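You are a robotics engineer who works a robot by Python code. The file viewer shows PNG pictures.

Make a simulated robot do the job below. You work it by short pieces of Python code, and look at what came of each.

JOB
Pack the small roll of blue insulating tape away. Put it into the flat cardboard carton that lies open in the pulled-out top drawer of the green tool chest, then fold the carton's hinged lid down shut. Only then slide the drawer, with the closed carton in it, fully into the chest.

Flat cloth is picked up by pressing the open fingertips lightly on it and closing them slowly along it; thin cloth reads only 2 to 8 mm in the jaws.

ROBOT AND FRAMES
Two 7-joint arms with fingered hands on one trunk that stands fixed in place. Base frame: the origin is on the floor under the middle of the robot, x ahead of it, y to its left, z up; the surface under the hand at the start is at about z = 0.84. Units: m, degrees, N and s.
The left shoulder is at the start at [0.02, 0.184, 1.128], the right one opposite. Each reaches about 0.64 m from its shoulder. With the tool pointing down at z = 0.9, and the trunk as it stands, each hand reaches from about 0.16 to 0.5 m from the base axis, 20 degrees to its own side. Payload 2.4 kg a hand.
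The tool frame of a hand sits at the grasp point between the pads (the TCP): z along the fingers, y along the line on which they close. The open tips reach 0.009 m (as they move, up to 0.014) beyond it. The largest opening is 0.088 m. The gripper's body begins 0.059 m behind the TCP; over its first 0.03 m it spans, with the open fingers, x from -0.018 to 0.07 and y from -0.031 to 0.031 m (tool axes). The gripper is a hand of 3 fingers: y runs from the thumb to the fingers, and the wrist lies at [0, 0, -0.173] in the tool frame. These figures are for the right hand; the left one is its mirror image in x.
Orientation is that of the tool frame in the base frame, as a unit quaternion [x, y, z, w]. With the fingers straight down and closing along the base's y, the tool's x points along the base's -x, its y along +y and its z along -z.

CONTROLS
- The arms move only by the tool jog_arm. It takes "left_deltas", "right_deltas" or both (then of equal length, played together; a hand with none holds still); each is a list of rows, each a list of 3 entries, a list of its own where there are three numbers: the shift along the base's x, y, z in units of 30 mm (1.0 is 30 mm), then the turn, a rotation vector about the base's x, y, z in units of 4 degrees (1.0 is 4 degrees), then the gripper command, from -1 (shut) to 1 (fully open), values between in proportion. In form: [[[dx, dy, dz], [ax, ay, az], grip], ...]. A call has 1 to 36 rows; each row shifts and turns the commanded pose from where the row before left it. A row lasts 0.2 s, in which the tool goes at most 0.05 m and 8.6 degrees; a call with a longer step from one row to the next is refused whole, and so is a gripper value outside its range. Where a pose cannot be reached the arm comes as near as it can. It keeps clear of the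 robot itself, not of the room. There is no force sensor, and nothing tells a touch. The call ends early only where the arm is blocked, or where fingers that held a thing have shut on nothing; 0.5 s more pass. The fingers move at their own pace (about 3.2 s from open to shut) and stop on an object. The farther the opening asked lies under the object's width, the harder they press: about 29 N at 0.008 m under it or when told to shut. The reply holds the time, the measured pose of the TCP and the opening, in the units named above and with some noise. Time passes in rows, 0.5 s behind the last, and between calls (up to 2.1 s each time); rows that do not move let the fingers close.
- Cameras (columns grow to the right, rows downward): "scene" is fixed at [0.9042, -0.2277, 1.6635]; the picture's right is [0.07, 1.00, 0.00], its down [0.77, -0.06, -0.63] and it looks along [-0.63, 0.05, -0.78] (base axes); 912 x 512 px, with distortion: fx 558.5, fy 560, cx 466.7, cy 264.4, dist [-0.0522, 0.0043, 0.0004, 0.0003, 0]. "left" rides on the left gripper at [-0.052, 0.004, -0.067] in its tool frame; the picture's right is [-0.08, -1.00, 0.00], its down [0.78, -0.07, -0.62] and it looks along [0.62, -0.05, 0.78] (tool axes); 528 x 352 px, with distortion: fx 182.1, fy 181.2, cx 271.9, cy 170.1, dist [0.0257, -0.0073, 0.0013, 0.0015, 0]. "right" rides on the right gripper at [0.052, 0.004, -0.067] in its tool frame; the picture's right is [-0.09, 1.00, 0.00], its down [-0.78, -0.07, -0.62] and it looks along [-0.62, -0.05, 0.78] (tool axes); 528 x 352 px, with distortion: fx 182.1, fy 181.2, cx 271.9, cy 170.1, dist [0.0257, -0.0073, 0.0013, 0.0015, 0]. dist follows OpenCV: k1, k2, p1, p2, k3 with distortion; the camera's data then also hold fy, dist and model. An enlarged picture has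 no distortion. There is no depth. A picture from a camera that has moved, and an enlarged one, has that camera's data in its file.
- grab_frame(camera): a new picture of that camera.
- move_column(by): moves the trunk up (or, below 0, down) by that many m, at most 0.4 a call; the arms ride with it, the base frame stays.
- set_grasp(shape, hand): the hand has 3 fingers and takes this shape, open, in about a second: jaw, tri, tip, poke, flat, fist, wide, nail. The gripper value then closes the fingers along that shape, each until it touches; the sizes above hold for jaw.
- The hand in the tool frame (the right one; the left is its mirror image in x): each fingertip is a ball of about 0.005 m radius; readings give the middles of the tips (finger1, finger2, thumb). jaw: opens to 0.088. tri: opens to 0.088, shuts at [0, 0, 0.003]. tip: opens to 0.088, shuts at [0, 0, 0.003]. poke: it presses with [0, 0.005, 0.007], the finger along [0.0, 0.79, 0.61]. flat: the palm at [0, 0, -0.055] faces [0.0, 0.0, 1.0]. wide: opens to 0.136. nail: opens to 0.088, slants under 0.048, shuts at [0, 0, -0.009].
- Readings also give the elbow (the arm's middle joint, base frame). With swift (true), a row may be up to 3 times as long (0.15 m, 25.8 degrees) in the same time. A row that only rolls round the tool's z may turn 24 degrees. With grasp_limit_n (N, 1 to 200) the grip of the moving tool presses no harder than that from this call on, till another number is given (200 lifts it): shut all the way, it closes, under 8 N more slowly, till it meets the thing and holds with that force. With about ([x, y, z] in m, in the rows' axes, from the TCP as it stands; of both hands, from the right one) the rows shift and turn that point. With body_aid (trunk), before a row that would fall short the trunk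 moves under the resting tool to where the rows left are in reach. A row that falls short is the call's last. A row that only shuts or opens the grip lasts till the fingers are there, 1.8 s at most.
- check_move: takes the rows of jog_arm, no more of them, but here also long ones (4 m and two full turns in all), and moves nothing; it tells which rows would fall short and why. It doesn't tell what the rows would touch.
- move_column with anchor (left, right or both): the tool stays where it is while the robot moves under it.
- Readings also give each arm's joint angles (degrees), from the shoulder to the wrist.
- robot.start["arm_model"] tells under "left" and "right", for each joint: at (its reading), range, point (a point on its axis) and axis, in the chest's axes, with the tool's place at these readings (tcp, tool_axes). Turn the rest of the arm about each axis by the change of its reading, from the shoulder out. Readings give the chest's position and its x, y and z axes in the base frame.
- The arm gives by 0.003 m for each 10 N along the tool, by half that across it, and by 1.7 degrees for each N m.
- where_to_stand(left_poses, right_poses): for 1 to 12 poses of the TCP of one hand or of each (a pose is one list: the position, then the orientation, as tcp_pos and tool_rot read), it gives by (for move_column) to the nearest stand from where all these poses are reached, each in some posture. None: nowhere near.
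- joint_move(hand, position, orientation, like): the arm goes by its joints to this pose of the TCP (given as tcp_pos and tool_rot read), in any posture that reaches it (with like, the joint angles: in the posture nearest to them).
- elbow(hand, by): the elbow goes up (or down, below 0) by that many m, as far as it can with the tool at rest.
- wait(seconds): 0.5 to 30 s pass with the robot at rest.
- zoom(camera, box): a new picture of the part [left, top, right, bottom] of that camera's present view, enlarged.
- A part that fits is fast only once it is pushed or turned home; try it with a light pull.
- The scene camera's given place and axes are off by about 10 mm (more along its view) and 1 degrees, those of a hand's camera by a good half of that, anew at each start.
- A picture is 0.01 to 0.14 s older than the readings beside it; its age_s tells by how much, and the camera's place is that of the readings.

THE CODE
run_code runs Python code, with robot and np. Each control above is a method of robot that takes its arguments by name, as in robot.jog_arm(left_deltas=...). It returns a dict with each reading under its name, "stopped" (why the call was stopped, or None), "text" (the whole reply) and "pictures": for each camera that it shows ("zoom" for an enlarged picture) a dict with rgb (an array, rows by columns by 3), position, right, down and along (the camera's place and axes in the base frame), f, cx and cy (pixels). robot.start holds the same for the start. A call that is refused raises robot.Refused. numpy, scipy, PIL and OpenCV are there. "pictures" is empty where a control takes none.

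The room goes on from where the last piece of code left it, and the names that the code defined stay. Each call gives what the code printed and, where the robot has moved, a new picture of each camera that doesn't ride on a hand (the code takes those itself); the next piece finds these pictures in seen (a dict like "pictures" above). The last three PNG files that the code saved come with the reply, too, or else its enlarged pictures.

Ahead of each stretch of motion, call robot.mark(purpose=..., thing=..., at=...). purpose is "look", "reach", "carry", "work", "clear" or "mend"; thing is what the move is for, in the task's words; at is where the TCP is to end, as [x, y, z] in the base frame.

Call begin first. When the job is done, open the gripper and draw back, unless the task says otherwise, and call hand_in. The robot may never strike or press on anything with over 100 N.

Request:
begin()

```text
The code runs in /workdir/runs/start0.
clock: 0.0
left_tcp_pos: [0.3211, 0.0578, 1.2256]
left_tool_rot: [0.0, 1.0, 0.0, 0.0]
left_grip_width: 0.088
left_shape: jaw
left_fingertips: [[-0.0085, 0.0489, 0.0034], [0.0085, 0.049, 0.0028], [0.0004, -0.0496, 0.0032]]
left_joint angles: [139.4, 10.9, 75.4, 60.7, 134.8, 110.1, -38.4]
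left_elbow: [0.1798, 0.2038, 1.3064]
right_tcp_pos: [0.1826, -0.4152, 1.173]
right_tool_rot: [0.0, 1.0, 0.0, 0.0]
right_grip_width: 0.088
right_shape: jaw
right_fingertips: [[0.0084, 0.0488, 0.0043], [-0.0088, 0.0492, 0.0033], [0.0001, -0.0498, 0.0027]]
right_joint angles: [129.3, -1.9, -105.5, 92.5, -130.9, 101.5, -10.5]
right_elbow: [0.1995, -0.2005, 1.2846]
trunk travel left (down, up): [-0.341, 0.489]
chest position: [-0.0005, 0.0013, 1.127]
chest axes: [[1.0, -0.0002, -0.0002], [0.0002, 1.0, 0.0001], [0.0002, -0.0001, 1.0]]
at 0 s; pictures: scene
```

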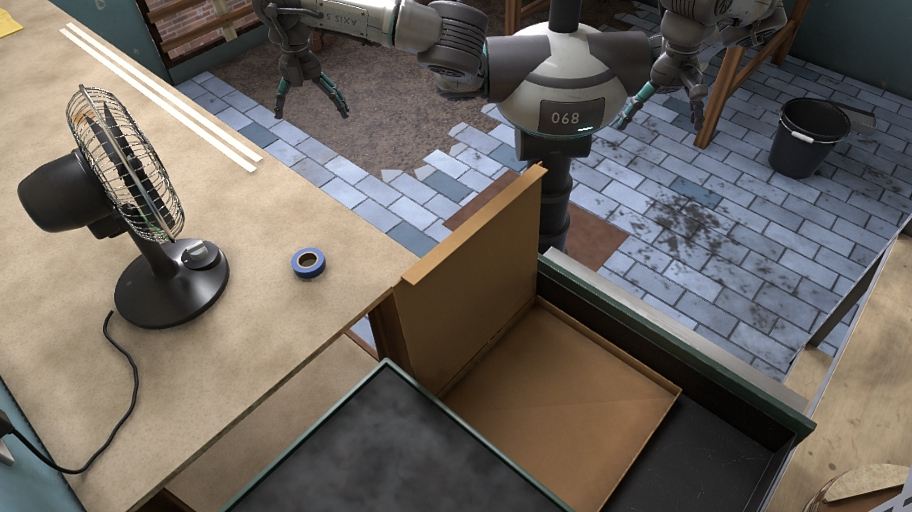

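```python
from PIL import Image
import json
print(robot.start.keys())
print(robot.start['arm_model'])
S=robot.start['pictures']['scene']
print({k:v for k,v in S.items() if k!='rgb'})
L=robot.grab_frame(camera='left')['pictures']['left']
R=robot.grab_frame(camera='right')['pictures']['right']
print({k:v for k,v in L.items() if k!='rgb'})
print({k:v for k,v in R.items() if k!='rgb'})
def save(p,name,s=2):
    im=Image.fromarray(np.asarray(p['rgb']).astype('uint8'))
    im=im.resize((int(im.width*s),int(im.height*s)),Image.LANCZOS); im.save(name)
save(S,'s0.png',2);save(L,'l0.png',3);save(R,'r0.png',3)
```

```text
dict_keys(['stopped', 'text', 'clock', 'left_tcp_pos', 'left_tool_rot', 'left_grip_width', 'left_shape', 'left_fingertips', 'left_joint angles', 'left_elbow', 'right_tcp_pos', 'right_tool_rot', 'right_grip_width', 'right_shape', 'right_fingertips', 'right_joint angles', 'right_elbow', 'trunk travel left (down, up)', 'chest position', 'chest axes', 'pictures', 'arm_model'])
{'left': {'at': [139.42, 10.89, 75.42, 60.71, 134.83, 110.05, -38.37], 'range': [[-66.0, 170.0], [-23.0, 147.0], [-147.0, 147.0], [2.0, 144.0], [-164.0, 164.0], [-115.0, 115.0], [-172.0, 172.0]], 'point': [[0.0197, 0.1233, 0.0002], [0.0197, 0.1844, 0.0002], [0.0656, 0.198, 0.0538], [0.1806, 0.2047, 0.178], [0.2324, 0.1692, 0.2196], [0.3199, 0.0586, 0.2712], [0.32, 0.0586, 0.2162]], 'axis': [[0.0, -1.0, 0.0001], [-0.7597, 0.0, 0.6503], [-0.6386, -0.1891, -0.746], [0.7043, 0.2471, -0.6655], [-0.5829, 0.7364, -0.3434], [0.7839, 0.6208, 0.0008], [-0.001, 0.0, 1.0]], 'slides': [False, False, False, False, False, False, False], 'tcp': [0.3201, 0.0586, 0.0981], 'tool_axes': [[-1.0, -0.0001, -0.001], [-0.0001, 1.0, 0.0], [0.001, 0.0, -1.0]]}, 'right': {'at': [129.27, -1.86, -105.52, 92.46, -130.92, 101.51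, -10.48], 'range': [[-66.0, 170.0], [-23.0, 147.0], [-147.0, 147.0], [2.0, 144.0], [-164.0, 164.0], [-115.0, 115.0], [-172.0, 172.0]], 'point': [[0.0197, -0.1231, 0.0002], [0.0197, -0.1842, 0.0002], [0.0752, -0.1819, 0.0457], [0.201, -0.2017, 0.1576], [0.2085, -0.27, 0.1885], [0.1817, -0.4147, 0.2185], [0.1817, -0.4147, 0.1635]], 'axis': [[0.0, -1.0, 0.0001], [0.6332, -0.0001, -0.774], [0.7736, 0.0325, 0.6328], [0.6168, -0.2675, -0.7403], [-0.1784, -0.9635, 0.1996], [0.9833, -0.182, 0.0003], [0.0003, 0.0, -1.0]], 'slides': [False, False, False, False, False, False, False], 'tcp': [0.1817, -0.4147, 0.0454], 'tool_axes': [[-1.0, 0.0001, -0.0003], [0.0001, 1.0, 0.0], [0.0003, 0.0, -1.0]]}}
{'position': array([ 0.9042, -0.2277,  1.6635]), 'right': array([0.0718, 0.9974, 0.    ]), 'down': array([ 0.7742, -0.0558, -0.6304]), 'along': array([-0.6288,  0.0453, -0.7763]), 'f': 558.5, 'cx': 466.7, 'cy': 264.4, 'fy': 560.0, 'dist': array([-0.0522,  0.0043,  0.0004,  0.0003,  0.    ]), 'model': 'radial', 'age_s': 0.045}
{'position': array([0.373 , 0.0647, 1.2914]), 'right': array([ 8.400e-02, -9.965e-01, -3.000e-04]), 'down': array([-0.7809, -0.0661,  0.6212]), 'along': array([-0.6189, -0.052 , -0.7837]), 'f': 182.1, 'cx': 271.9, 'cy': 170.1, 'fy': 181.2, 'dist': array([ 0.0257, -0.0073,  0.0013,  0.0015,  0.    ]), 'model': 'radial', 'age_s': 0.051}
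{'position': array([ 0.1295, -0.4105,  1.2391]), 'right': array([8.450e-02, 9.965e-01, 8.000e-04]), 'down': array([ 0.7814, -0.0667,  0.6204]), 'along': array([ 0.6183, -0.0518, -0.7842]), 'f': 182.1, 'cx': 271.9, 'cy': 170.1, 'fy': 181.2, 'dist': array([ 0.0257, -0.0073,  0.0013,  0.0015,  0.    ]), 'model': 'radial', 'age_s': 0.019}
at 0 s; pictures: s0.png, l0.png, r0.png
```

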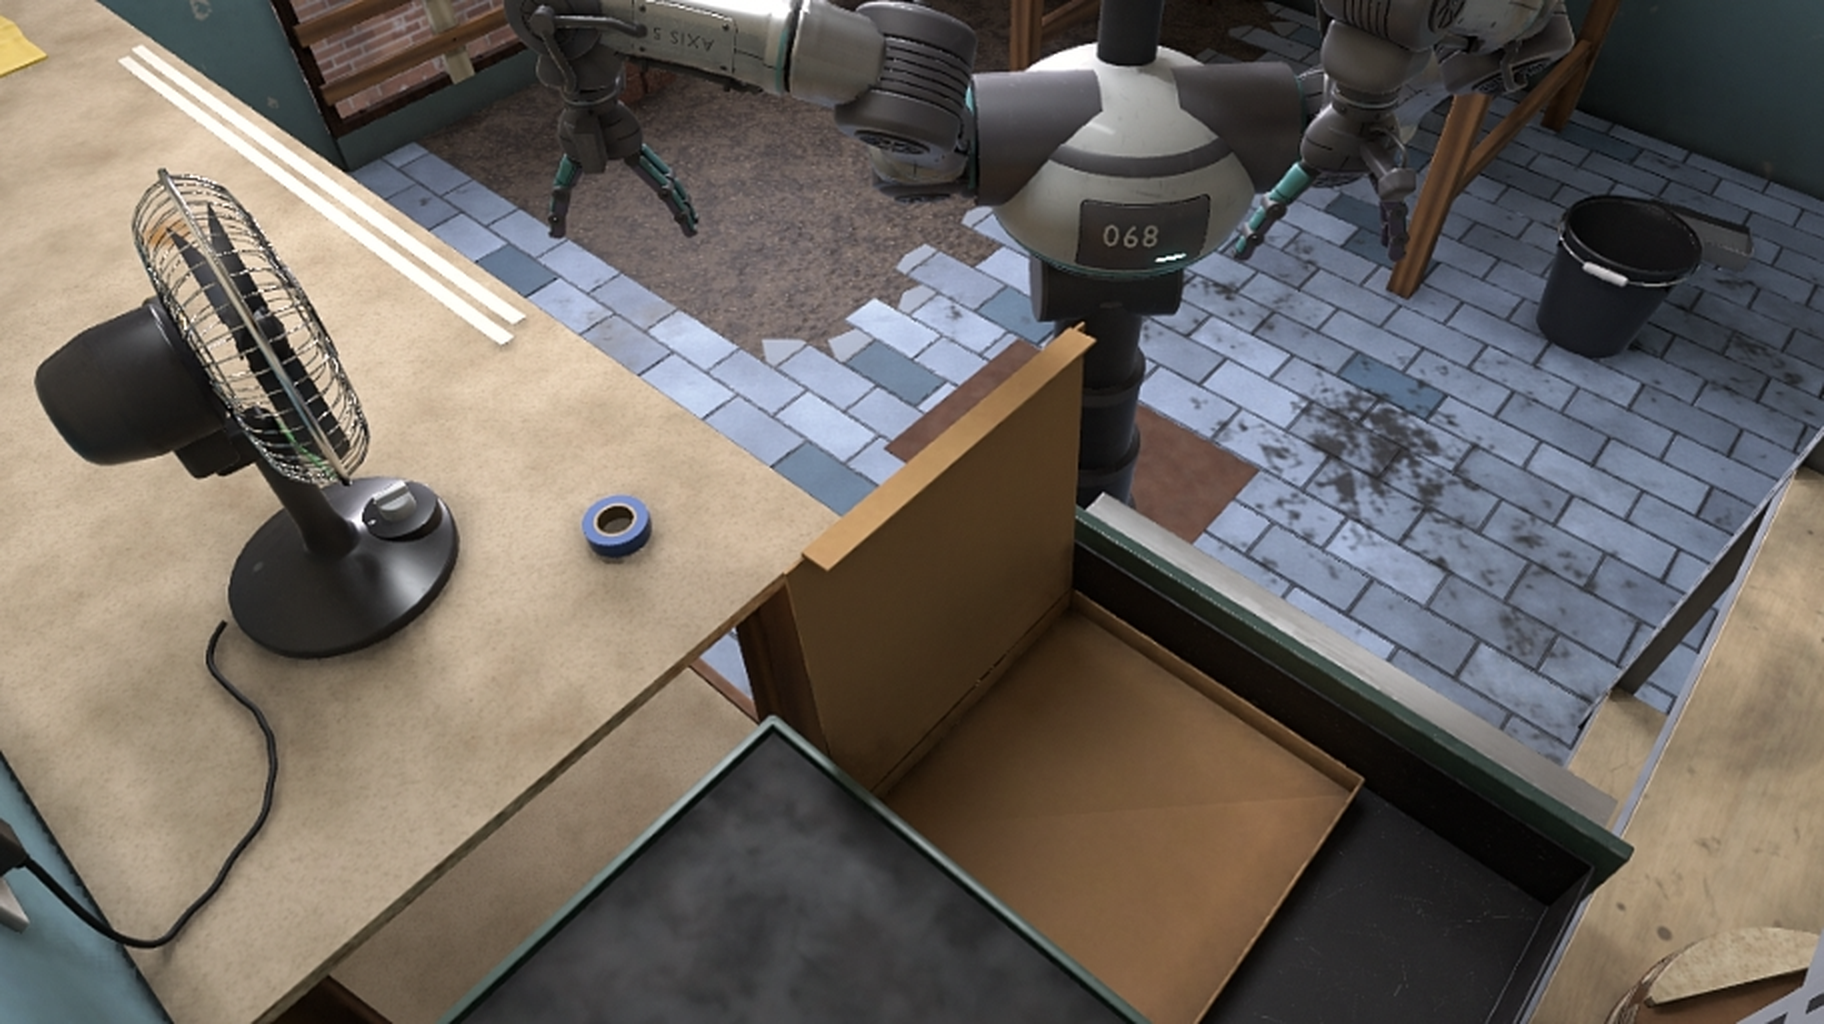

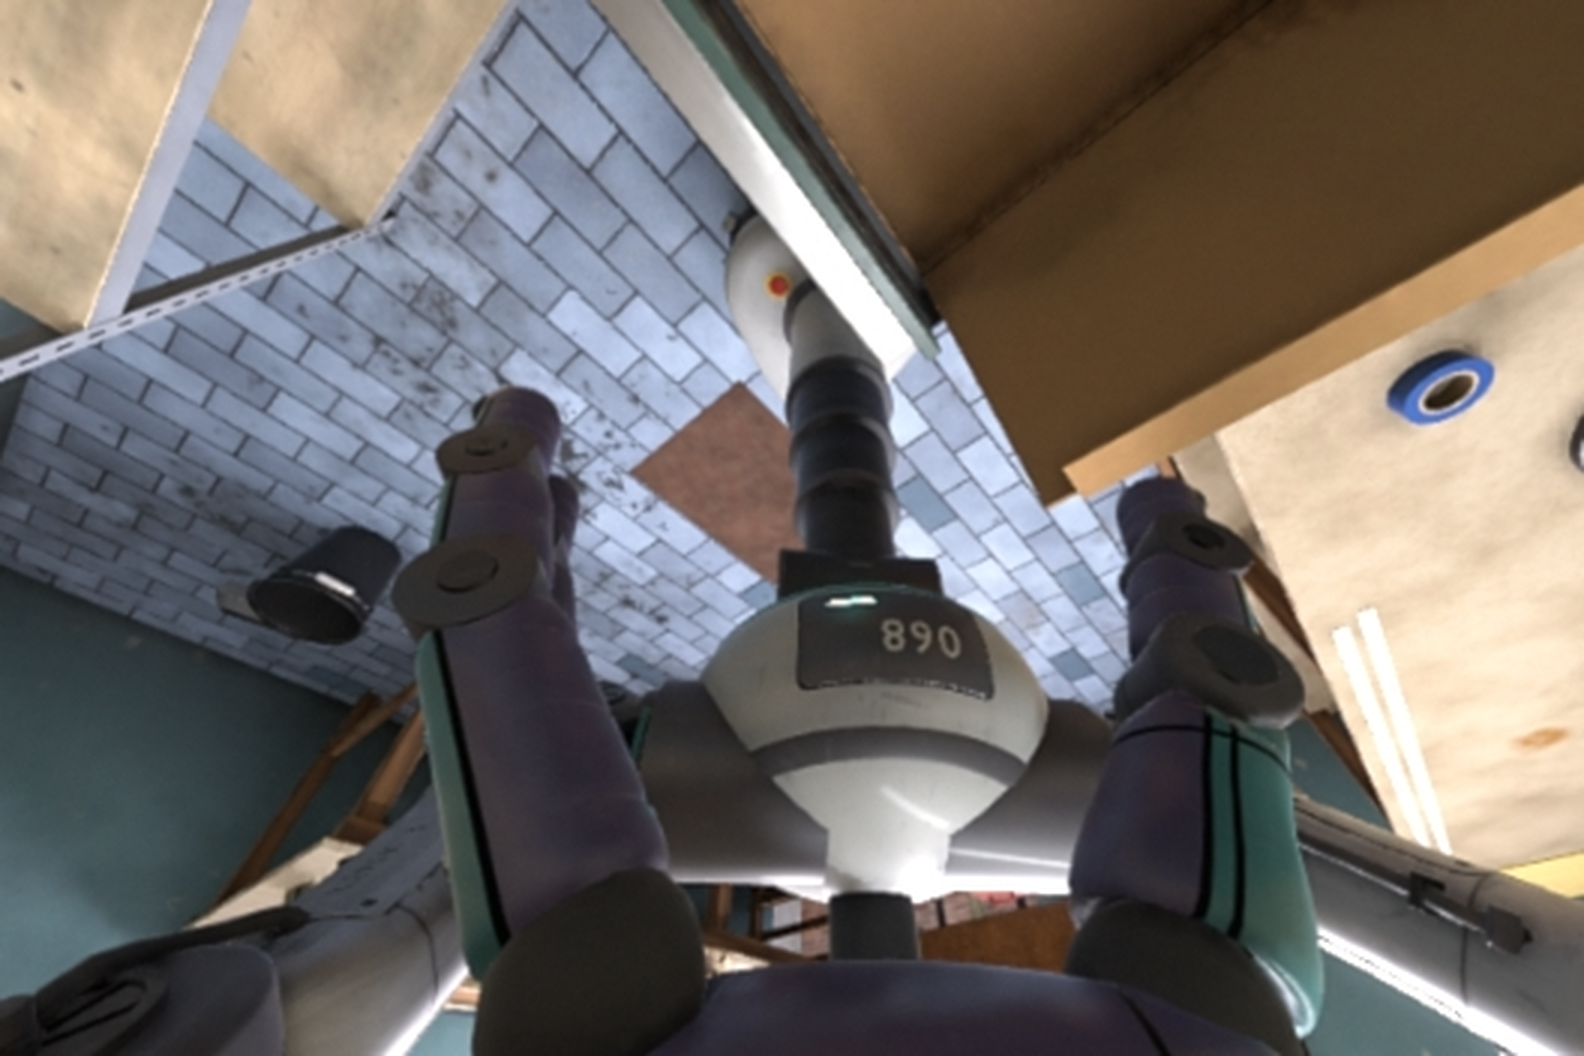

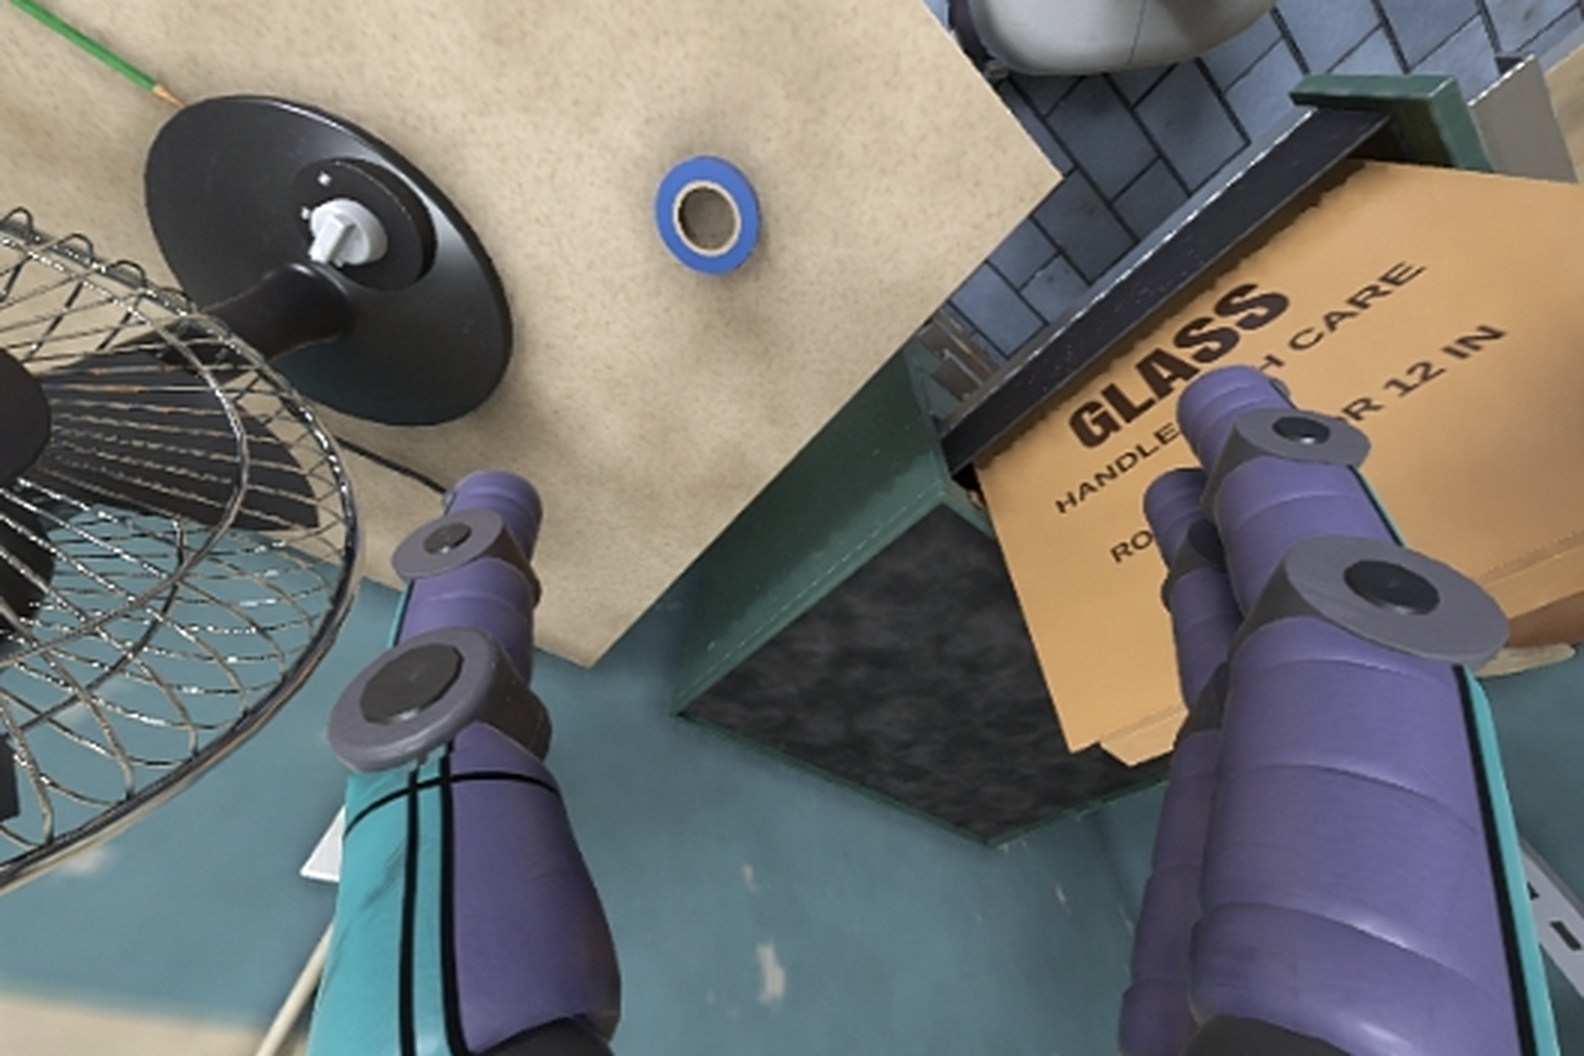

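```python
import cv2
from scipy.spatial.transform import Rotation as Rot
np.set_printoptions(precision=4,suppress=True)
def ray(p,u,v):
    K=np.array([[p['f'],0,p['cx']],[0,p.get('fy',p['f']),p['cy']],[0,0,1.]])
    d=np.array(p['dist'],float) if 'dist' in p and p['dist'] is not None else np.zeros(5)
    xy=cv2.undistortPointsIter(np.array([[[u,v]]],float),K,d,None,None,(3,100,1e-9))[0,0]
    r=xy[0]*np.array(p['right'])+xy[1]*np.array(p['down'])+np.array(p['along'])
    return np.array(p['position'],float),r/np.linalg.norm(r)
def onz(p,u,v,z):
    o,r=ray(p,u,v); return o+r*(z-o[2])/r[2]
def tri(*obs):
    A=np.zeros((3,3));b=np.zeros(3);rs=[]
    for p,u,v in obs:
        o,r=ray(p,u,v);M=np.eye(3)-np.outer(r,r);A+=M;b+=M@o;rs.append((o,M))
    x=np.linalg.solve(A,b)
    return x,[round(float(np.linalg.norm(M@(x-o))),4) for o,M in rs]
def proj(p,X):
    X=np.atleast_2d(X)-np.array(p['position'])
    c=np.stack([X@np.array(p['right']),X@np.array(p['down']),X@np.array(p['along'])],1)
    K=np.array([[p['f'],0,p['cx']],[0,p.get('fy',p['f']),p['cy']],[0,0,1.]])
    d=np.array(p['dist'],float) if 'dist' in p and p['dist'] is not None else np.zeros(5)
    return cv2.projectPoints(c,np.zeros(3),np.zeros(3),K,d)[0][:,0]
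def s2(u,v): return (S,(u+.5)/2-.5,(v+.5)/2-.5)
def l3(u,v): return (L,(u+.5)/3-.5,(v+.5)/3-.5)
def r3(u,v): return (R,(u+.5)/3-.5,(v+.5)/3-.5)
print('tape top',tri(s2(616,520),l3(1449,391),r3(707,217)))
print('tape top SR',tri(s2(616,520),r3(707,217)))
print('lid top corner near',tri(s2(1083,324),l3(1046,505)))
print('lid top corner far',tri(s2(786,574),r3(1070,753)))
print('flap near',tri(s2(1095,341),l3(1063,467)))
print('flap far',tri(s2(827,569),r3(1131,766)))
print('hinge near',tri(s2(1073,592),l3(922,277)))
print('chest corner',tri(s2(772,718),r3(946,478)))
print('bench far corner', onz(*r3(590,667),0.84), 'bench corner',onz(*r3(1061,178),0.84))
Z1=robot.zoom(camera='scene',box=[360,140,620,420])['pictures']['zoom']
Z2=robot.zoom(camera='scene',box=[520,230,840,512])['pictures']['zoom']
Z3=robot.zoom(camera='scene',box=[270,225,350,305])['pictures']['zoom']
for z in (Z1,Z2,Z3): print(z['rgb'].shape,{k:v for k,v in z.items() if k!='rgb'})
```

```text
tape top (array([ 0.2   , -0.4878,  0.8443]), [0.0072, 0.0084, 0.0068])
tape top SR (array([ 0.1953, -0.4879,  0.8301]), [0.0014, 0.0014])
lid top corner near (array([ 0.2207, -0.0599,  1.0756]), [0.0039, 0.0039])
lid top corner far (array([ 0.4553, -0.291 ,  1.0725]), [0.0026, 0.0026])
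flap near (array([ 0.2476, -0.0558,  1.0817]), [0.0045, 0.0045])
flap far (array([ 0.4575, -0.2616,  1.0799]), [0.0047, 0.0047])
hinge near (array([ 0.2371, -0.0425,  0.7344]), [0.0084, 0.0084])
chest corner (array([ 0.4234, -0.3241,  0.8321]), [0.0066, 0.0066])
bench far corner [ 0.6584 -0.7272  0.84  ] bench corner [ 0.1919 -0.2632  0.84  ]
(514, 912, 3) {'position': array([ 0.9042, -0.2277,  1.6635]), 'right': array([0.0718, 0.9974, 0.    ]), 'down': array([ 0.7742, -0.0558, -0.6304]), 'along': array([-0.6288,  0.0453, -0.7763]), 'f': 1020.1, 'cx': 412.9, 'cy': 228.1, 'age_s': 0.045}
(514, 912, 3) {'position': array([ 0.9042, -0.2277,  1.6635]), 'right': array([0.0718, 0.9974, 0.    ]), 'down': array([ 0.7742, -0.0558, -0.6304]), 'along': array([-0.6288,  0.0453, -0.7763]), 'f': 987.9, 'cx': 67.3, 'cy': 62.3, 'age_s': 0.045}
(514, 912, 3) {'position': array([ 0.9042, -0.2277,  1.6635]), 'right': array([0.0718, 0.9974, 0.    ]), 'down': array([ 0.7742, -0.0558, -0.6304]), 'along': array([-0.6288,  0.0453, -0.7763]), 'f': 3570.8, 'cx': 1463.4, 'cy': 253.2, 'age_s': 0.045}
at 0 s; pictures: 004_zoom.png, 005_zoom.png, 006_zoom.png
```

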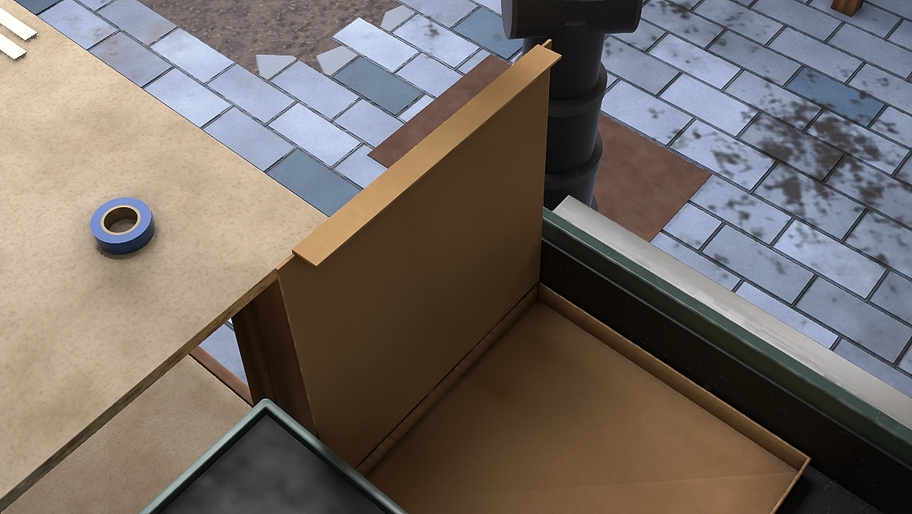

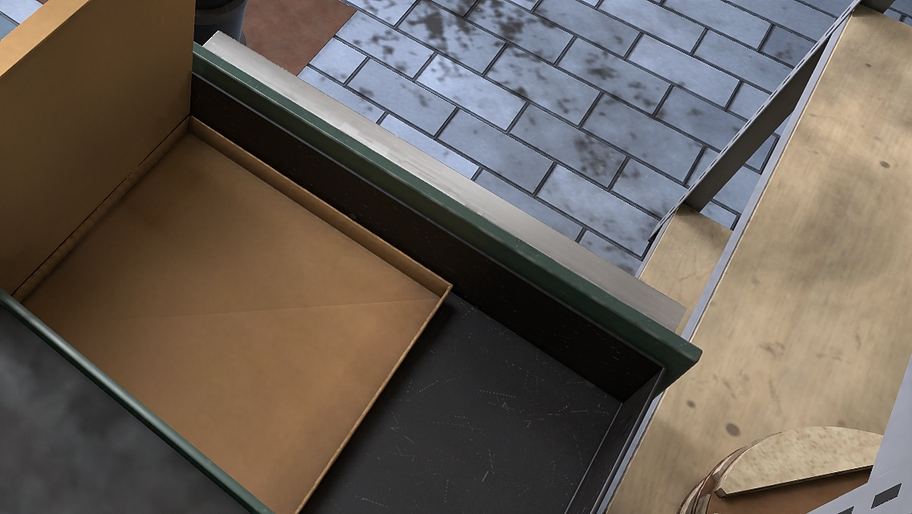

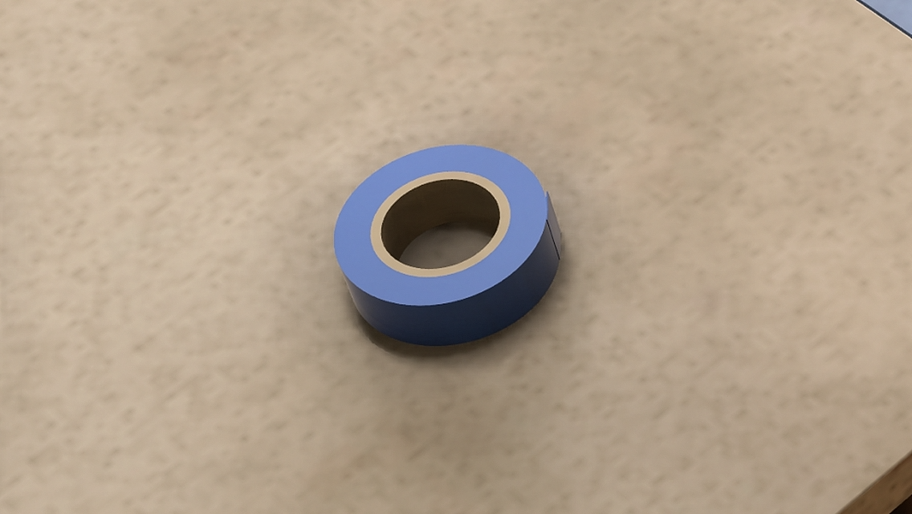

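```python
def zoom(cam,box): return robot.zoom(camera=cam,box=box)['pictures']['zoom']
def tips(r,h):
    Rm=Rot.from_quat(r[h+'_tool_rot']).as_matrix()
    return np.array(r[h+'_tcp_pos'])+np.array(r[h+'_fingertips'])@Rm.T
st=robot.start
ZR=zoom('scene',[255,60,375,130]); ZL=zoom('scene',[600,75,720,145])
def mark(p,X,name,s=1):
    im=np.asarray(p['rgb']).astype('uint8').copy()
    im=cv2.resize(im,None,fx=s,fy=s,interpolation=cv2.INTER_CUBIC)
    for i,(u,v) in enumerate(proj(p,X)):
        u=(u+.5)*s-.5;v=(v+.5)*s-.5
        if abs(u)<1e4 and abs(v)<1e4:
            cv2.circle(im,(int(round(u)),int(round(v))),3,(255,0,0),1); cv2.putText(im,str(i),(int(u)+5,int(v)-3),0,0.4,(255,255,0))
    Image.fromarray(im).save(name)
mark(ZR,tips(st,'right'),'a.png');mark(ZL,tips(st,'left'),'b.png')
print(proj(ZR,tips(st,'right')),proj(ZL,tips(st,'left')))
```

```text
[[642.2403 306.6514]
 [637.4145 351.1935]
 [160.8824 343.6916]] [[677.0179 342.0306]
 [648.379  282.8426]
 [131.441  335.0635]]
at 0 s; pictures: a.png, b.png
```

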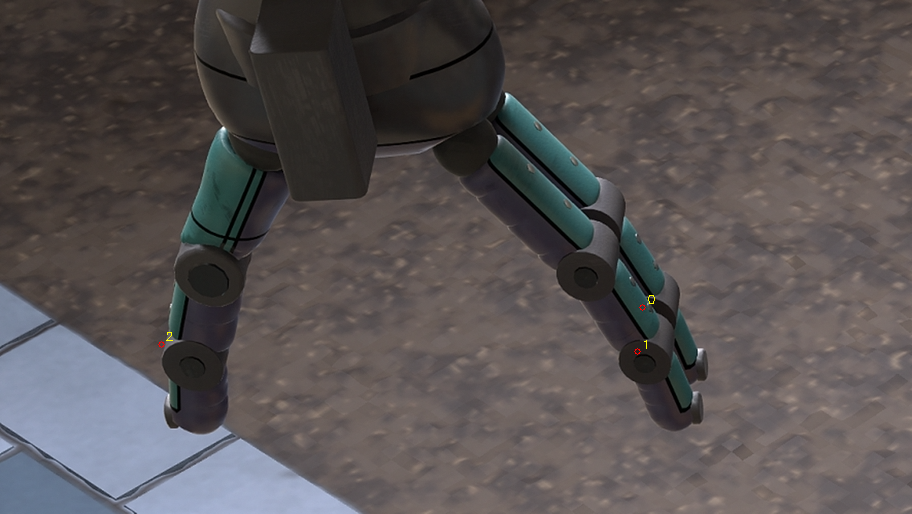

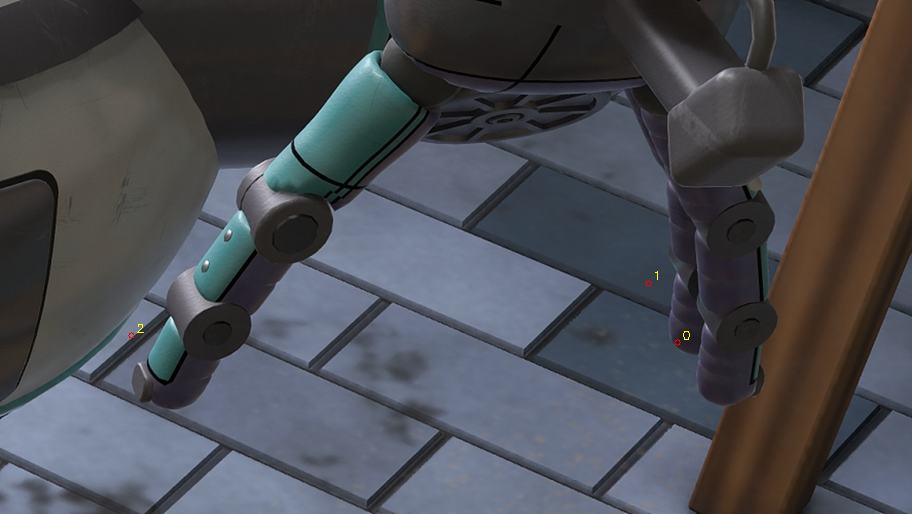

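```python
ZLa=zoom('left',[230,40,400,180]); ZRa=zoom('right',[380,0,528,100]); ZRb=zoom('right',[190,100,420,300])
```

```text
at 0 s; pictures: 009_zoom.png, 010_zoom.png, 011_zoom.png
```

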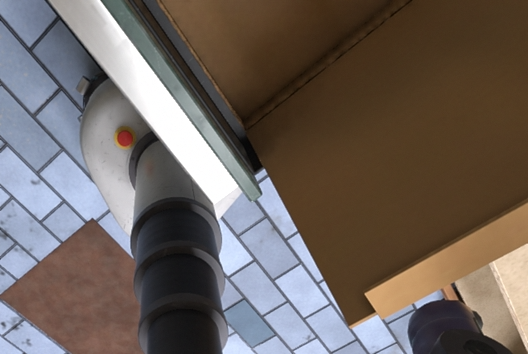

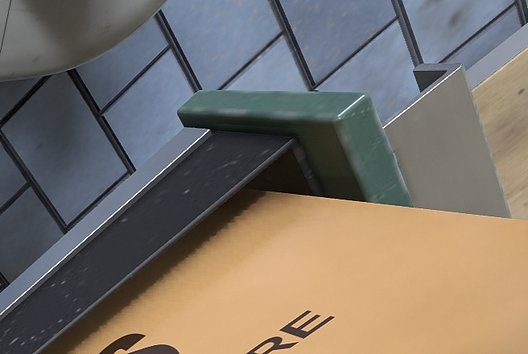

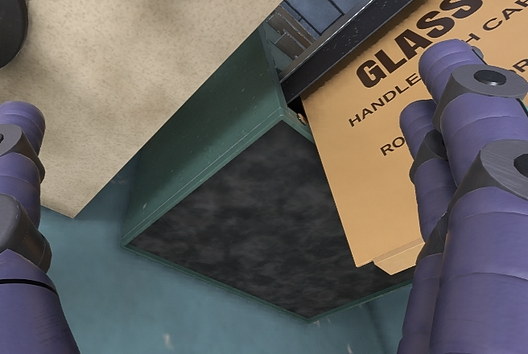

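```python
ZLb=zoom('left',[350,70,528,230]); ZRc=zoom('right',[140,20,440,200]); ZLc=zoom('left',[130,60,430,230])
mark(ZLb,tips(st,'left'),'a.png');mark(ZRc,tips(st,'right'),'b.png');mark(ZLc,tips(st,'left'),'c.png')
```

```text
at 0 s; pictures: a.png, b.png, c.png
```

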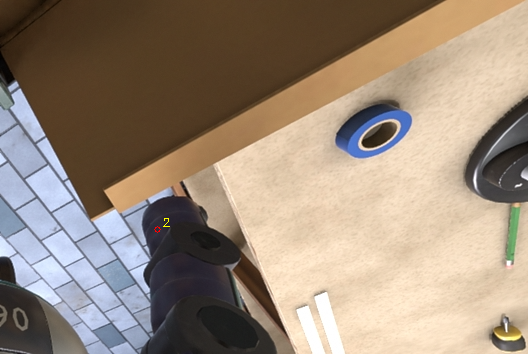

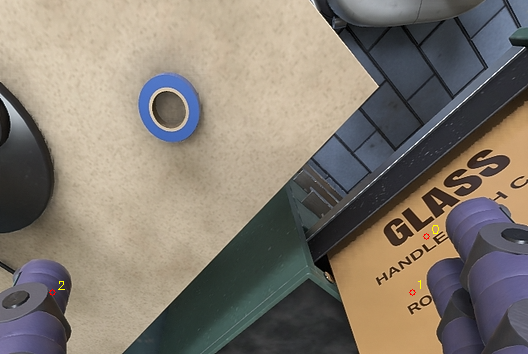

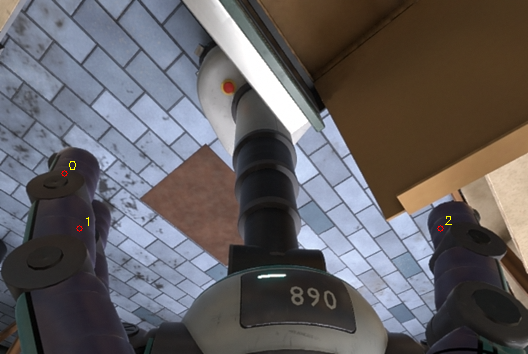

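```python
from scipy.optimize import least_squares
ZS4=zoom('scene',[220,140,290,190])
def corr(p,e):
    # e: 3 shift + 3 rot in camera axes
    Rc=np.stack([p['right'],p['down'],p['along']],1).astype(float)
    U,_,Vt=np.linalg.svd(Rc);Rc=U@Vt
    q=dict(p); q['position']=np.array(p['position'])+Rc@e[:3]
    R2=Rc@Rot.from_rotvec(e[3:]).as_matrix()
    q['right'],q['down'],q['along']=R2.T
    return q
ZS5=zoom('scene',[740,80,900,190])
ZLd=zoom('left',[60,160,160,230])
```

```text
at 0 s; pictures: 015_zoom.png, 016_zoom.png, 017_zoom.png
```

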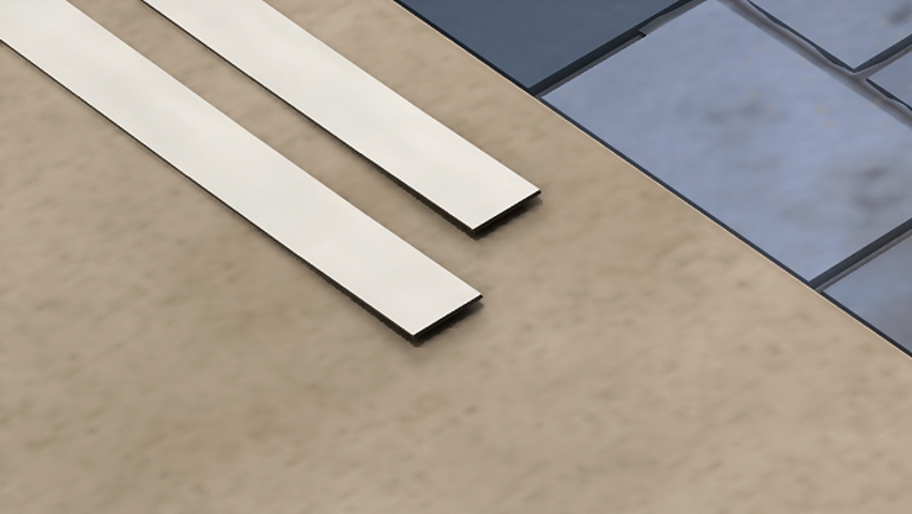

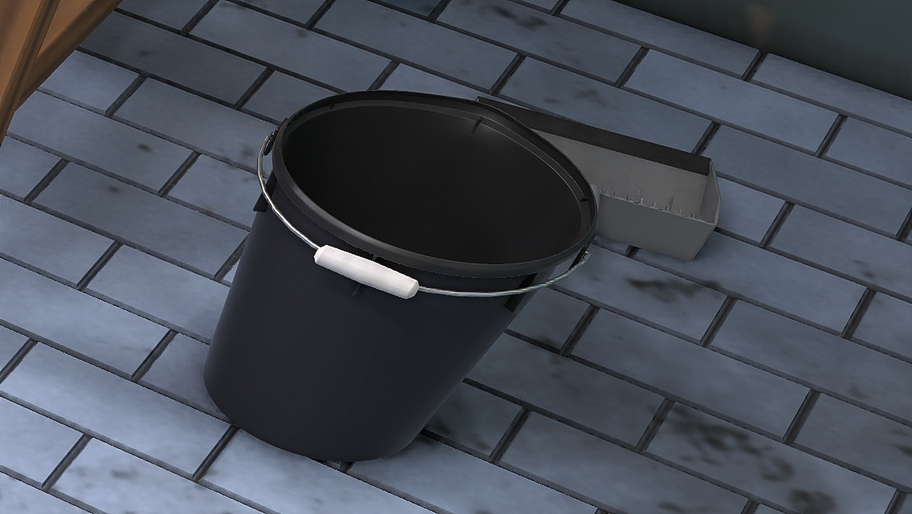

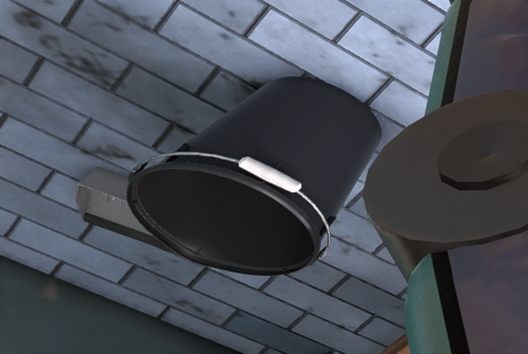

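```python
tR=tips(st,'right');tL=tips(st,'left')
known=[('s',ZR,(200,409),tR[2],.0015),('s',ZR,(668,405),tR[1],.0015),('s',ZL,(176,379),tL[2],.0015),('s',ZL,(727,376),tL[0],.0015),('s',ZL,(698,324),tL[1],.0015),
('r',ZRc,(475,226),tR[0],.0015),('r',ZRc,(449,281),tR[1],.0015),('r',ZRc,(45,283),tR[2],.0015),
('l',ZLc,(76,171),tL[0],.0015),('l',ZLc,(90,222),tL[1],.0015),('l',ZLc,(454,224),tL[2],.0015)]
shared={
'tape':[('s',Z3,(441,224)),('l',ZLb,(379,134)),('r',ZRc,(169,109))],
'lidnear':[('s',Z1,(550,41)),('l',ZLb,(91,219))],
'flapnear':[('s',Z1,(561,57)),('l',ZLb,(104,190))],
'lidfar':[('s',Z1,(277,270)),('r',ZRb,(356,267))],
'flapfar':[('s',Z1,(316,266)),('r',ZRb,(391,274))],
'hingenear':[('s',Z1,(540,283)),('l',ZLa,(245,129))],
'patch':[('s',Z1,(710,174)),('l',ZLc,(140,199))],
'strip1':[('s',ZS4,(541,191)),('l',ZLb,(297,308))],
'strip2':[('s',ZS4,(414,335)),('l',ZLb,(327,291))],
'handle':[('s',Z1,(568,196)),('l',ZLa,(216,204)),('r',ZRa,(462,65))],
'bucket':[('s',ZS5,(366,272)),('l',ZLd,(270,174))],
'chestc':[('s',Z1,(266,401)),('r',ZRb,(285,114))],
}
names=list(shared)
def solve(known,shared,extra=None):
    names=list(shared)
    X0=np.array([tri(*[(p,*uv) for c,p,uv in shared[n]])[0] for n in names])
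    def res(x,verbose=False):
        E={'s':x[:6],'l':x[6:12],'r':x[12:18]};P=x[18:].reshape(-1,3);out=[]
        out+=list(E['s']/np.array([.008,.008,.014,.014,.014,.014]))
        for c in 'lr': out+=list(E[c]/np.array([.005,.005,.007,.009,.009,.009]))
        for c,p,uv,X,s in known:
            q=corr(p,E[c]);d=(X-q['position'])@q['along']
            r=(proj(q,X)[0]-uv)/q['f']*d/s;out+=list(r)
            if verbose: print(c,r)
        for n,X in zip(names,P):
            for c,p,uv in shared[n]:
                q=corr(p,E[c]);sig=0.0012 if c=='s' else 0.004
                r=(proj(q,X)[0]-uv)/q['f']/sig;out+=list(r)
                if verbose: print(n,c,r)
            if n=='patch': out.append(X[2]/0.004)
        return np.array(out)
    sol=least_squares(res,np.r_[np.zeros(18),X0.ravel()],loss='soft_l1',x_scale=0.01)
    res(sol.x,True)
    x=sol.x
    return {'s':x[:6],'l':x[6:12],'r':x[12:18]},dict(zip(names,x[18:].reshape(-1,3)))
E,P=solve(known,shared)
print(E);
for n in P: print(n,P[n])
```

```text
s [-0.3465 -0.7636]
s [0.7404 0.3266]
s [ 0.0879 -0.1243]
s [0.001  0.5863]
s [-0.1012 -0.3092]
r [-0.5052 -0.8698]
r [0.1909 0.676 ]
r [-0.0391  0.3359]
l [ 0.0783 -0.4638]
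l [0.1535 0.3587]
l [-0.3008 -0.1069]
tape s [-0.1395  0.1787]
tape l [0.2531 0.119 ]
tape r [ 0.321  -0.2676]
lidnear s [0.0529 0.1361]
lidnear l [0.0385 0.1476]
flapnear s [-0.0376 -0.0813]
flapnear l [-0.0272 -0.0836]
lidfar s [-0.4749  0.1624]
lidfar r [ 0.7251 -0.1425]
flapfar s [ 0.0633 -0.0299]
flapfar r [-0.0859  0.0193]
hingenear s [-0.0637 -0.0536]
hingenear l [-0.0847 -0.0941]
patch s [ 0.1377 -0.0151]
patch l [0.3252 0.0204]
strip1 s [0.015  0.1152]
strip1 l [0.0059 0.2183]
strip2 s [-0.0028 -0.0174]
strip2 l [-0.0017 -0.032 ]
handle s [-0.2025 -0.2523]
handle l [-0.4819 -0.0726]
handle r [-0.083   0.1143]
bucket s [-0.0294  0.0946]
bucket l [-0.0818  0.2018]
chestc s [ 0.5513 -0.1302]
chestc r [-1.3815  0.2128]
{'s': array([-0.0031, -0.0036,  0.0041,  0.0089, -0.0071,  0.0057]), 'l': array([-0.0039,  0.0001,  0.0003, -0.0119,  0.0049,  0.0008]), 'r': array([-0.0018,  0.0016,  0.0101, -0.005 , -0.0181, -0.0005])}
tape [ 0.1987 -0.4908  0.8569]
lidnear [ 0.2072 -0.0646  1.0723]
flapnear [ 0.2362 -0.0604  1.0789]
lidfar [ 0.4448 -0.3023  1.0745]
flapfar [ 0.4481 -0.2731  1.0808]
hingenear [ 0.2266 -0.0474  0.7382]
patch [-0.5763  0.5174 -0.0001]
strip1 [-0.1313 -0.6333  0.8412]
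strip2 [-0.0845 -0.6537  0.8408]
handle [ 0.1685 -0.0146  0.8177]
bucket [-0.8148  1.25    0.2655]
chestc [ 0.4245 -0.3357  0.857 ]
at 0 s; pictures: none, as the robot has not moved
```

```python
A=np.array([1,1,0])/2**.5;B=np.array([1,-1,0])/2**.5;Zv=np.array([0,0,1.])
def ab(X): X=np.array(X);return np.array([X@A,X@B,X[2]])
def W(a,b,z): return a*A+b*B+z*Zv
for n in P: print(n,ab(P[n]))
cs=lambda p:corr(p,E['s']);cl=lambda p:corr(p,E['l']);cr=lambda p:corr(p,E['r'])
def onpl(p,u,v,n,d):
    o,r=ray(p,u,v);return o+r*(d-o@n)/(r@n)
z2=cs(Z2)
print('carton free near top',ab(onz(z2,452,286,.738)),ab(onpl(z2,452,286,B,.1925)))
print('carton free wall',ab(onz(z2,300,510,.738)))
print('carton floor corner hinge',ab(onpl(z2,188,133,B,.196)))
print('carton floor corner free',ab(onpl(z2,441,298,B,.196)))
print('handle left outer',ab(onz(z2,687,307,.8177)))
print('front left top outer',ab(onz(z2,702,350,.828)),ab(onz(z2,696,363,.828)))
print('front right top',ab(tri((cl(ZLa),255,200),(cr(ZRa),367,95))[0]),ab(tri((cl(ZLa),261,194),(cr(ZRa),337,121))[0]))
print('drawer floor left corner',ab(onz(z2,622,403,.712)))
print('side top left',ab(onpl(z2,664,368,B,.18)))
print('side top right',ab(onpl(cr(ZRa),294,138,B,.18)))
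print('front bottom right',ab(onpl(cr(ZRa),178,113,B,.18)))
print('handle pts',ab(onpl(cr(ZRa),415,65,A,.109)),ab(onpl(cr(ZRa),384,125,A,.109)),ab(onpl(cr(ZRa),420,90,A,.109)),ab(onpl(cr(ZRa),447,70,A,.109)))
print('chest front edge',ab(onz(z2,0,288,.857)),ab(onz(z2,273,513,.857)))
print('chest back', ab(onz(cr(ZRb),122,245,.857)),ab(onz(cr(ZRb),309,323,.857)))
print('bench corner',ab(onz(cr(ZRc),378,86,.839)))
z3=cs(Z3)
for uv in [(334,240),(549,208),(462,144),(420,305)]: print(np.linalg.norm(onz(z3,*uv,.857)-P['tape']))
X=onz(z3,420,305,.857); print([ (h,proj(z3,X-[0,0,h])) for h in (.017,.018,.019,.02)])
Sc=cs(S);Rc=cr(R);Lc=cl(L)
print('fan knob',tri((Sc,196,249),(Rc,114,77)))
print('shelf', tri((Sc,808,345),(Lc,121,76)))
```

```text
tape [-0.2066  0.4875  0.8569]
lidnear [0.1008 0.1922 1.0723]
flapnear [0.1243 0.2097 1.0789]
lidfar [0.1008 0.5283 1.0745]
flapfar [0.1237 0.51   1.0808]
hingenear [0.1268 0.1937 0.7382]
patch [-0.0417 -0.7733 -0.0001]
strip1 [-0.5407  0.355   0.8412]
strip2 [-0.522   0.4025  0.8408]
handle [0.1088 0.1294 0.8177]
bucket [ 0.3077 -1.46    0.2655]
chestc [0.0628 0.5375 0.857 ]
carton free near top [0.4576 0.1951 0.738 ] [0.4575 0.1925 0.734 ]
carton free wall [0.457  0.4799 0.738 ]
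carton floor corner hinge [0.1284 0.196  0.7069]
carton floor corner free [0.4548 0.196  0.7088]
handle left outer [0.6314 0.1268 0.8177]
front left top outer [0.6537 0.1678 0.828 ] [0.6539 0.1832 0.828 ]
front right top [0.0855 0.1644 0.8202] [0.0871 0.1744 0.8184]
drawer floor left corner [0.6391 0.1849 0.712 ]
side top left [0.6415 0.18   0.7917]
side top right [0.095  0.18   0.7935]
front bottom right [0.082  0.18   0.7047]
handle pts [0.109  0.1286 0.7921] [0.109  0.1598 0.8162] [0.109  0.1416 0.8119] [0.109  0.1315 0.8129]
chest front edge [0.156  0.5356 0.857 ] [0.4445 0.5363 0.857 ]
chest back [0.0611 0.9902 0.857 ] [0.6764 0.9945 0.857 ]
bench corner [-0.0517  0.336   0.839 ]
0.03089433199221326
0.03179564118650235
0.03171386770030044
0.03050942054936357
[(0.017, array([[433.5515, 341.2052]])), (0.018, array([[434.3382, 343.3068]])), (0.019, array([[435.1236, 345.4053]])), (0.02, array([[435.9079, 347.5008]]))]
fan knob (array([ 0.1823, -0.6947,  0.8885]), [0.0004, 0.0004])
shelf (array([0.0527, 0.9148, 0.1228]), [0.0068, 0.0068])
at 0 s; pictures: none, as the robot has not moved
```

```python
AM=st['arm_model']
def fk(h,q,chest=np.array([0,0,1.127])):
    m=AM[h];Rm=np.eye(3);t=np.zeros(3);pts=[]
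    for i in range(7):
        p=np.array(m['point'][i]);ax=np.array(m['axis'][i]);ax=ax/np.linalg.norm(ax)
        pts.append(Rm@p+t)
        th=np.radians(q[i]-m['at'][i]);K=np.array([[0,-ax[2],ax[1]],[ax[2],0,-ax[0]],[-ax[1],ax[0],0]])
        Ri=np.eye(3)+np.sin(th)*K+(1-np.cos(th))*K@K
        t=t+Rm@(p-Ri@p);Rm=Rm@Ri
    return Rm@np.array(m['tcp'])+t+chest,Rm@np.array(m['tool_axes']).T,np.array(pts)+chest
for h in('left','right'):
    print(fk(h,st[h+'_joint angles']));print(fk(h,np.zeros(7)))
r=robot.check_move(right_deltas=[[[0.5,-2.5,-10.7],[0,0,0],1]])
print(r)
ZB=zoom('scene',[240,0,800,200])
mark(ZB,np.r_[fk('right',st['right_joint angles'])[2],fk('left',st['left_joint angles'])[2]]*1.0,'a0.png',2)
mark(cs(ZB),np.r_[fk('right',st['right_joint angles'])[2],fk('left',st['left_joint angles'])[2]],'a0.png',2)
```

```text
(array([0.3202, 0.0589, 1.225 ]), array([[-1.    , -0.0002,  0.0005],
       [-0.0002,  1.    ,  0.001 ],
       [-0.0005,  0.001 , -1.    ]]), array([[0.0197, 0.1233, 1.1272],
       [0.0197, 0.1844, 1.1272],
       [0.0656, 0.198 , 1.1808],
       [0.1807, 0.2047, 1.3049],
       [0.2325, 0.1693, 1.3465],
       [0.3201, 0.0587, 1.3981],
       [0.3201, 0.0588, 1.3431]]))
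(array([0.0197, 0.1845, 0.4941]), array([[-0.    ,  1.    ,  0.0002],
       [ 1.    ,  0.    ,  0.0001],
       [ 0.0001,  0.0002, -1.    ]]), array([[ 0.0197,  0.1233,  1.1272],
       [ 0.0197,  0.1844,  1.1272],
       [ 0.0197,  0.1844,  1.0553],
       [-0.0065,  0.1844,  0.888 ],
       [ 0.0197,  0.1844,  0.8173],
       [ 0.0197,  0.1845,  0.6672],
       [ 0.0197,  0.1844,  0.6122]]))
(array([ 0.1818, -0.4146,  1.1724]), array([[-1.    , -0.0006,  0.0013],
       [-0.0006,  1.    ,  0.    ],
       [-0.0013,  0.    , -1.    ]]), array([[ 0.0197, -0.1231,  1.1272],
       [ 0.0197, -0.1842,  1.1272],
       [ 0.0752, -0.1818,  1.1727],
       [ 0.2009, -0.2015,  1.2847],
       [ 0.2084, -0.2698,  1.3156],
       [ 0.1816, -0.4146,  1.3455],
       [ 0.1817, -0.4146,  1.2905]]))
(array([ 0.0199, -0.1842,  0.494 ]), array([[ 0.0001,  1.    ,  0.0002],
       [ 1.    , -0.0001, -0.0002],
       [-0.0002,  0.0002, -1.    ]]), array([[ 0.0197, -0.1231,  1.1272],
       [ 0.0197, -0.1842,  1.1272],
       [ 0.0198, -0.1842,  1.0554],
       [-0.0064, -0.1842,  0.8879],
       [ 0.0198, -0.1842,  0.8173],
       [ 0.0198, -0.1842,  0.6671],
       [ 0.0198, -0.1842,  0.6121]]))
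{'stopped': None, 'text': 'every row is in reach\nright fingertips at the last pose, as now bent (base frame): [[0.189, -0.441, 0.848], [0.205, -0.441, 0.848], [0.197, -0.54, 0.849]]', 'every row is in reach': '', 'right fingertips at the last pose, as now bent (base frame)': [[0.189, -0.441, 0.848], [0.205, -0.441, 0.848], [0.197, -0.54, 0.849]], 'pictures': {}}
at 0 s; pictures: scene, a0.png
```

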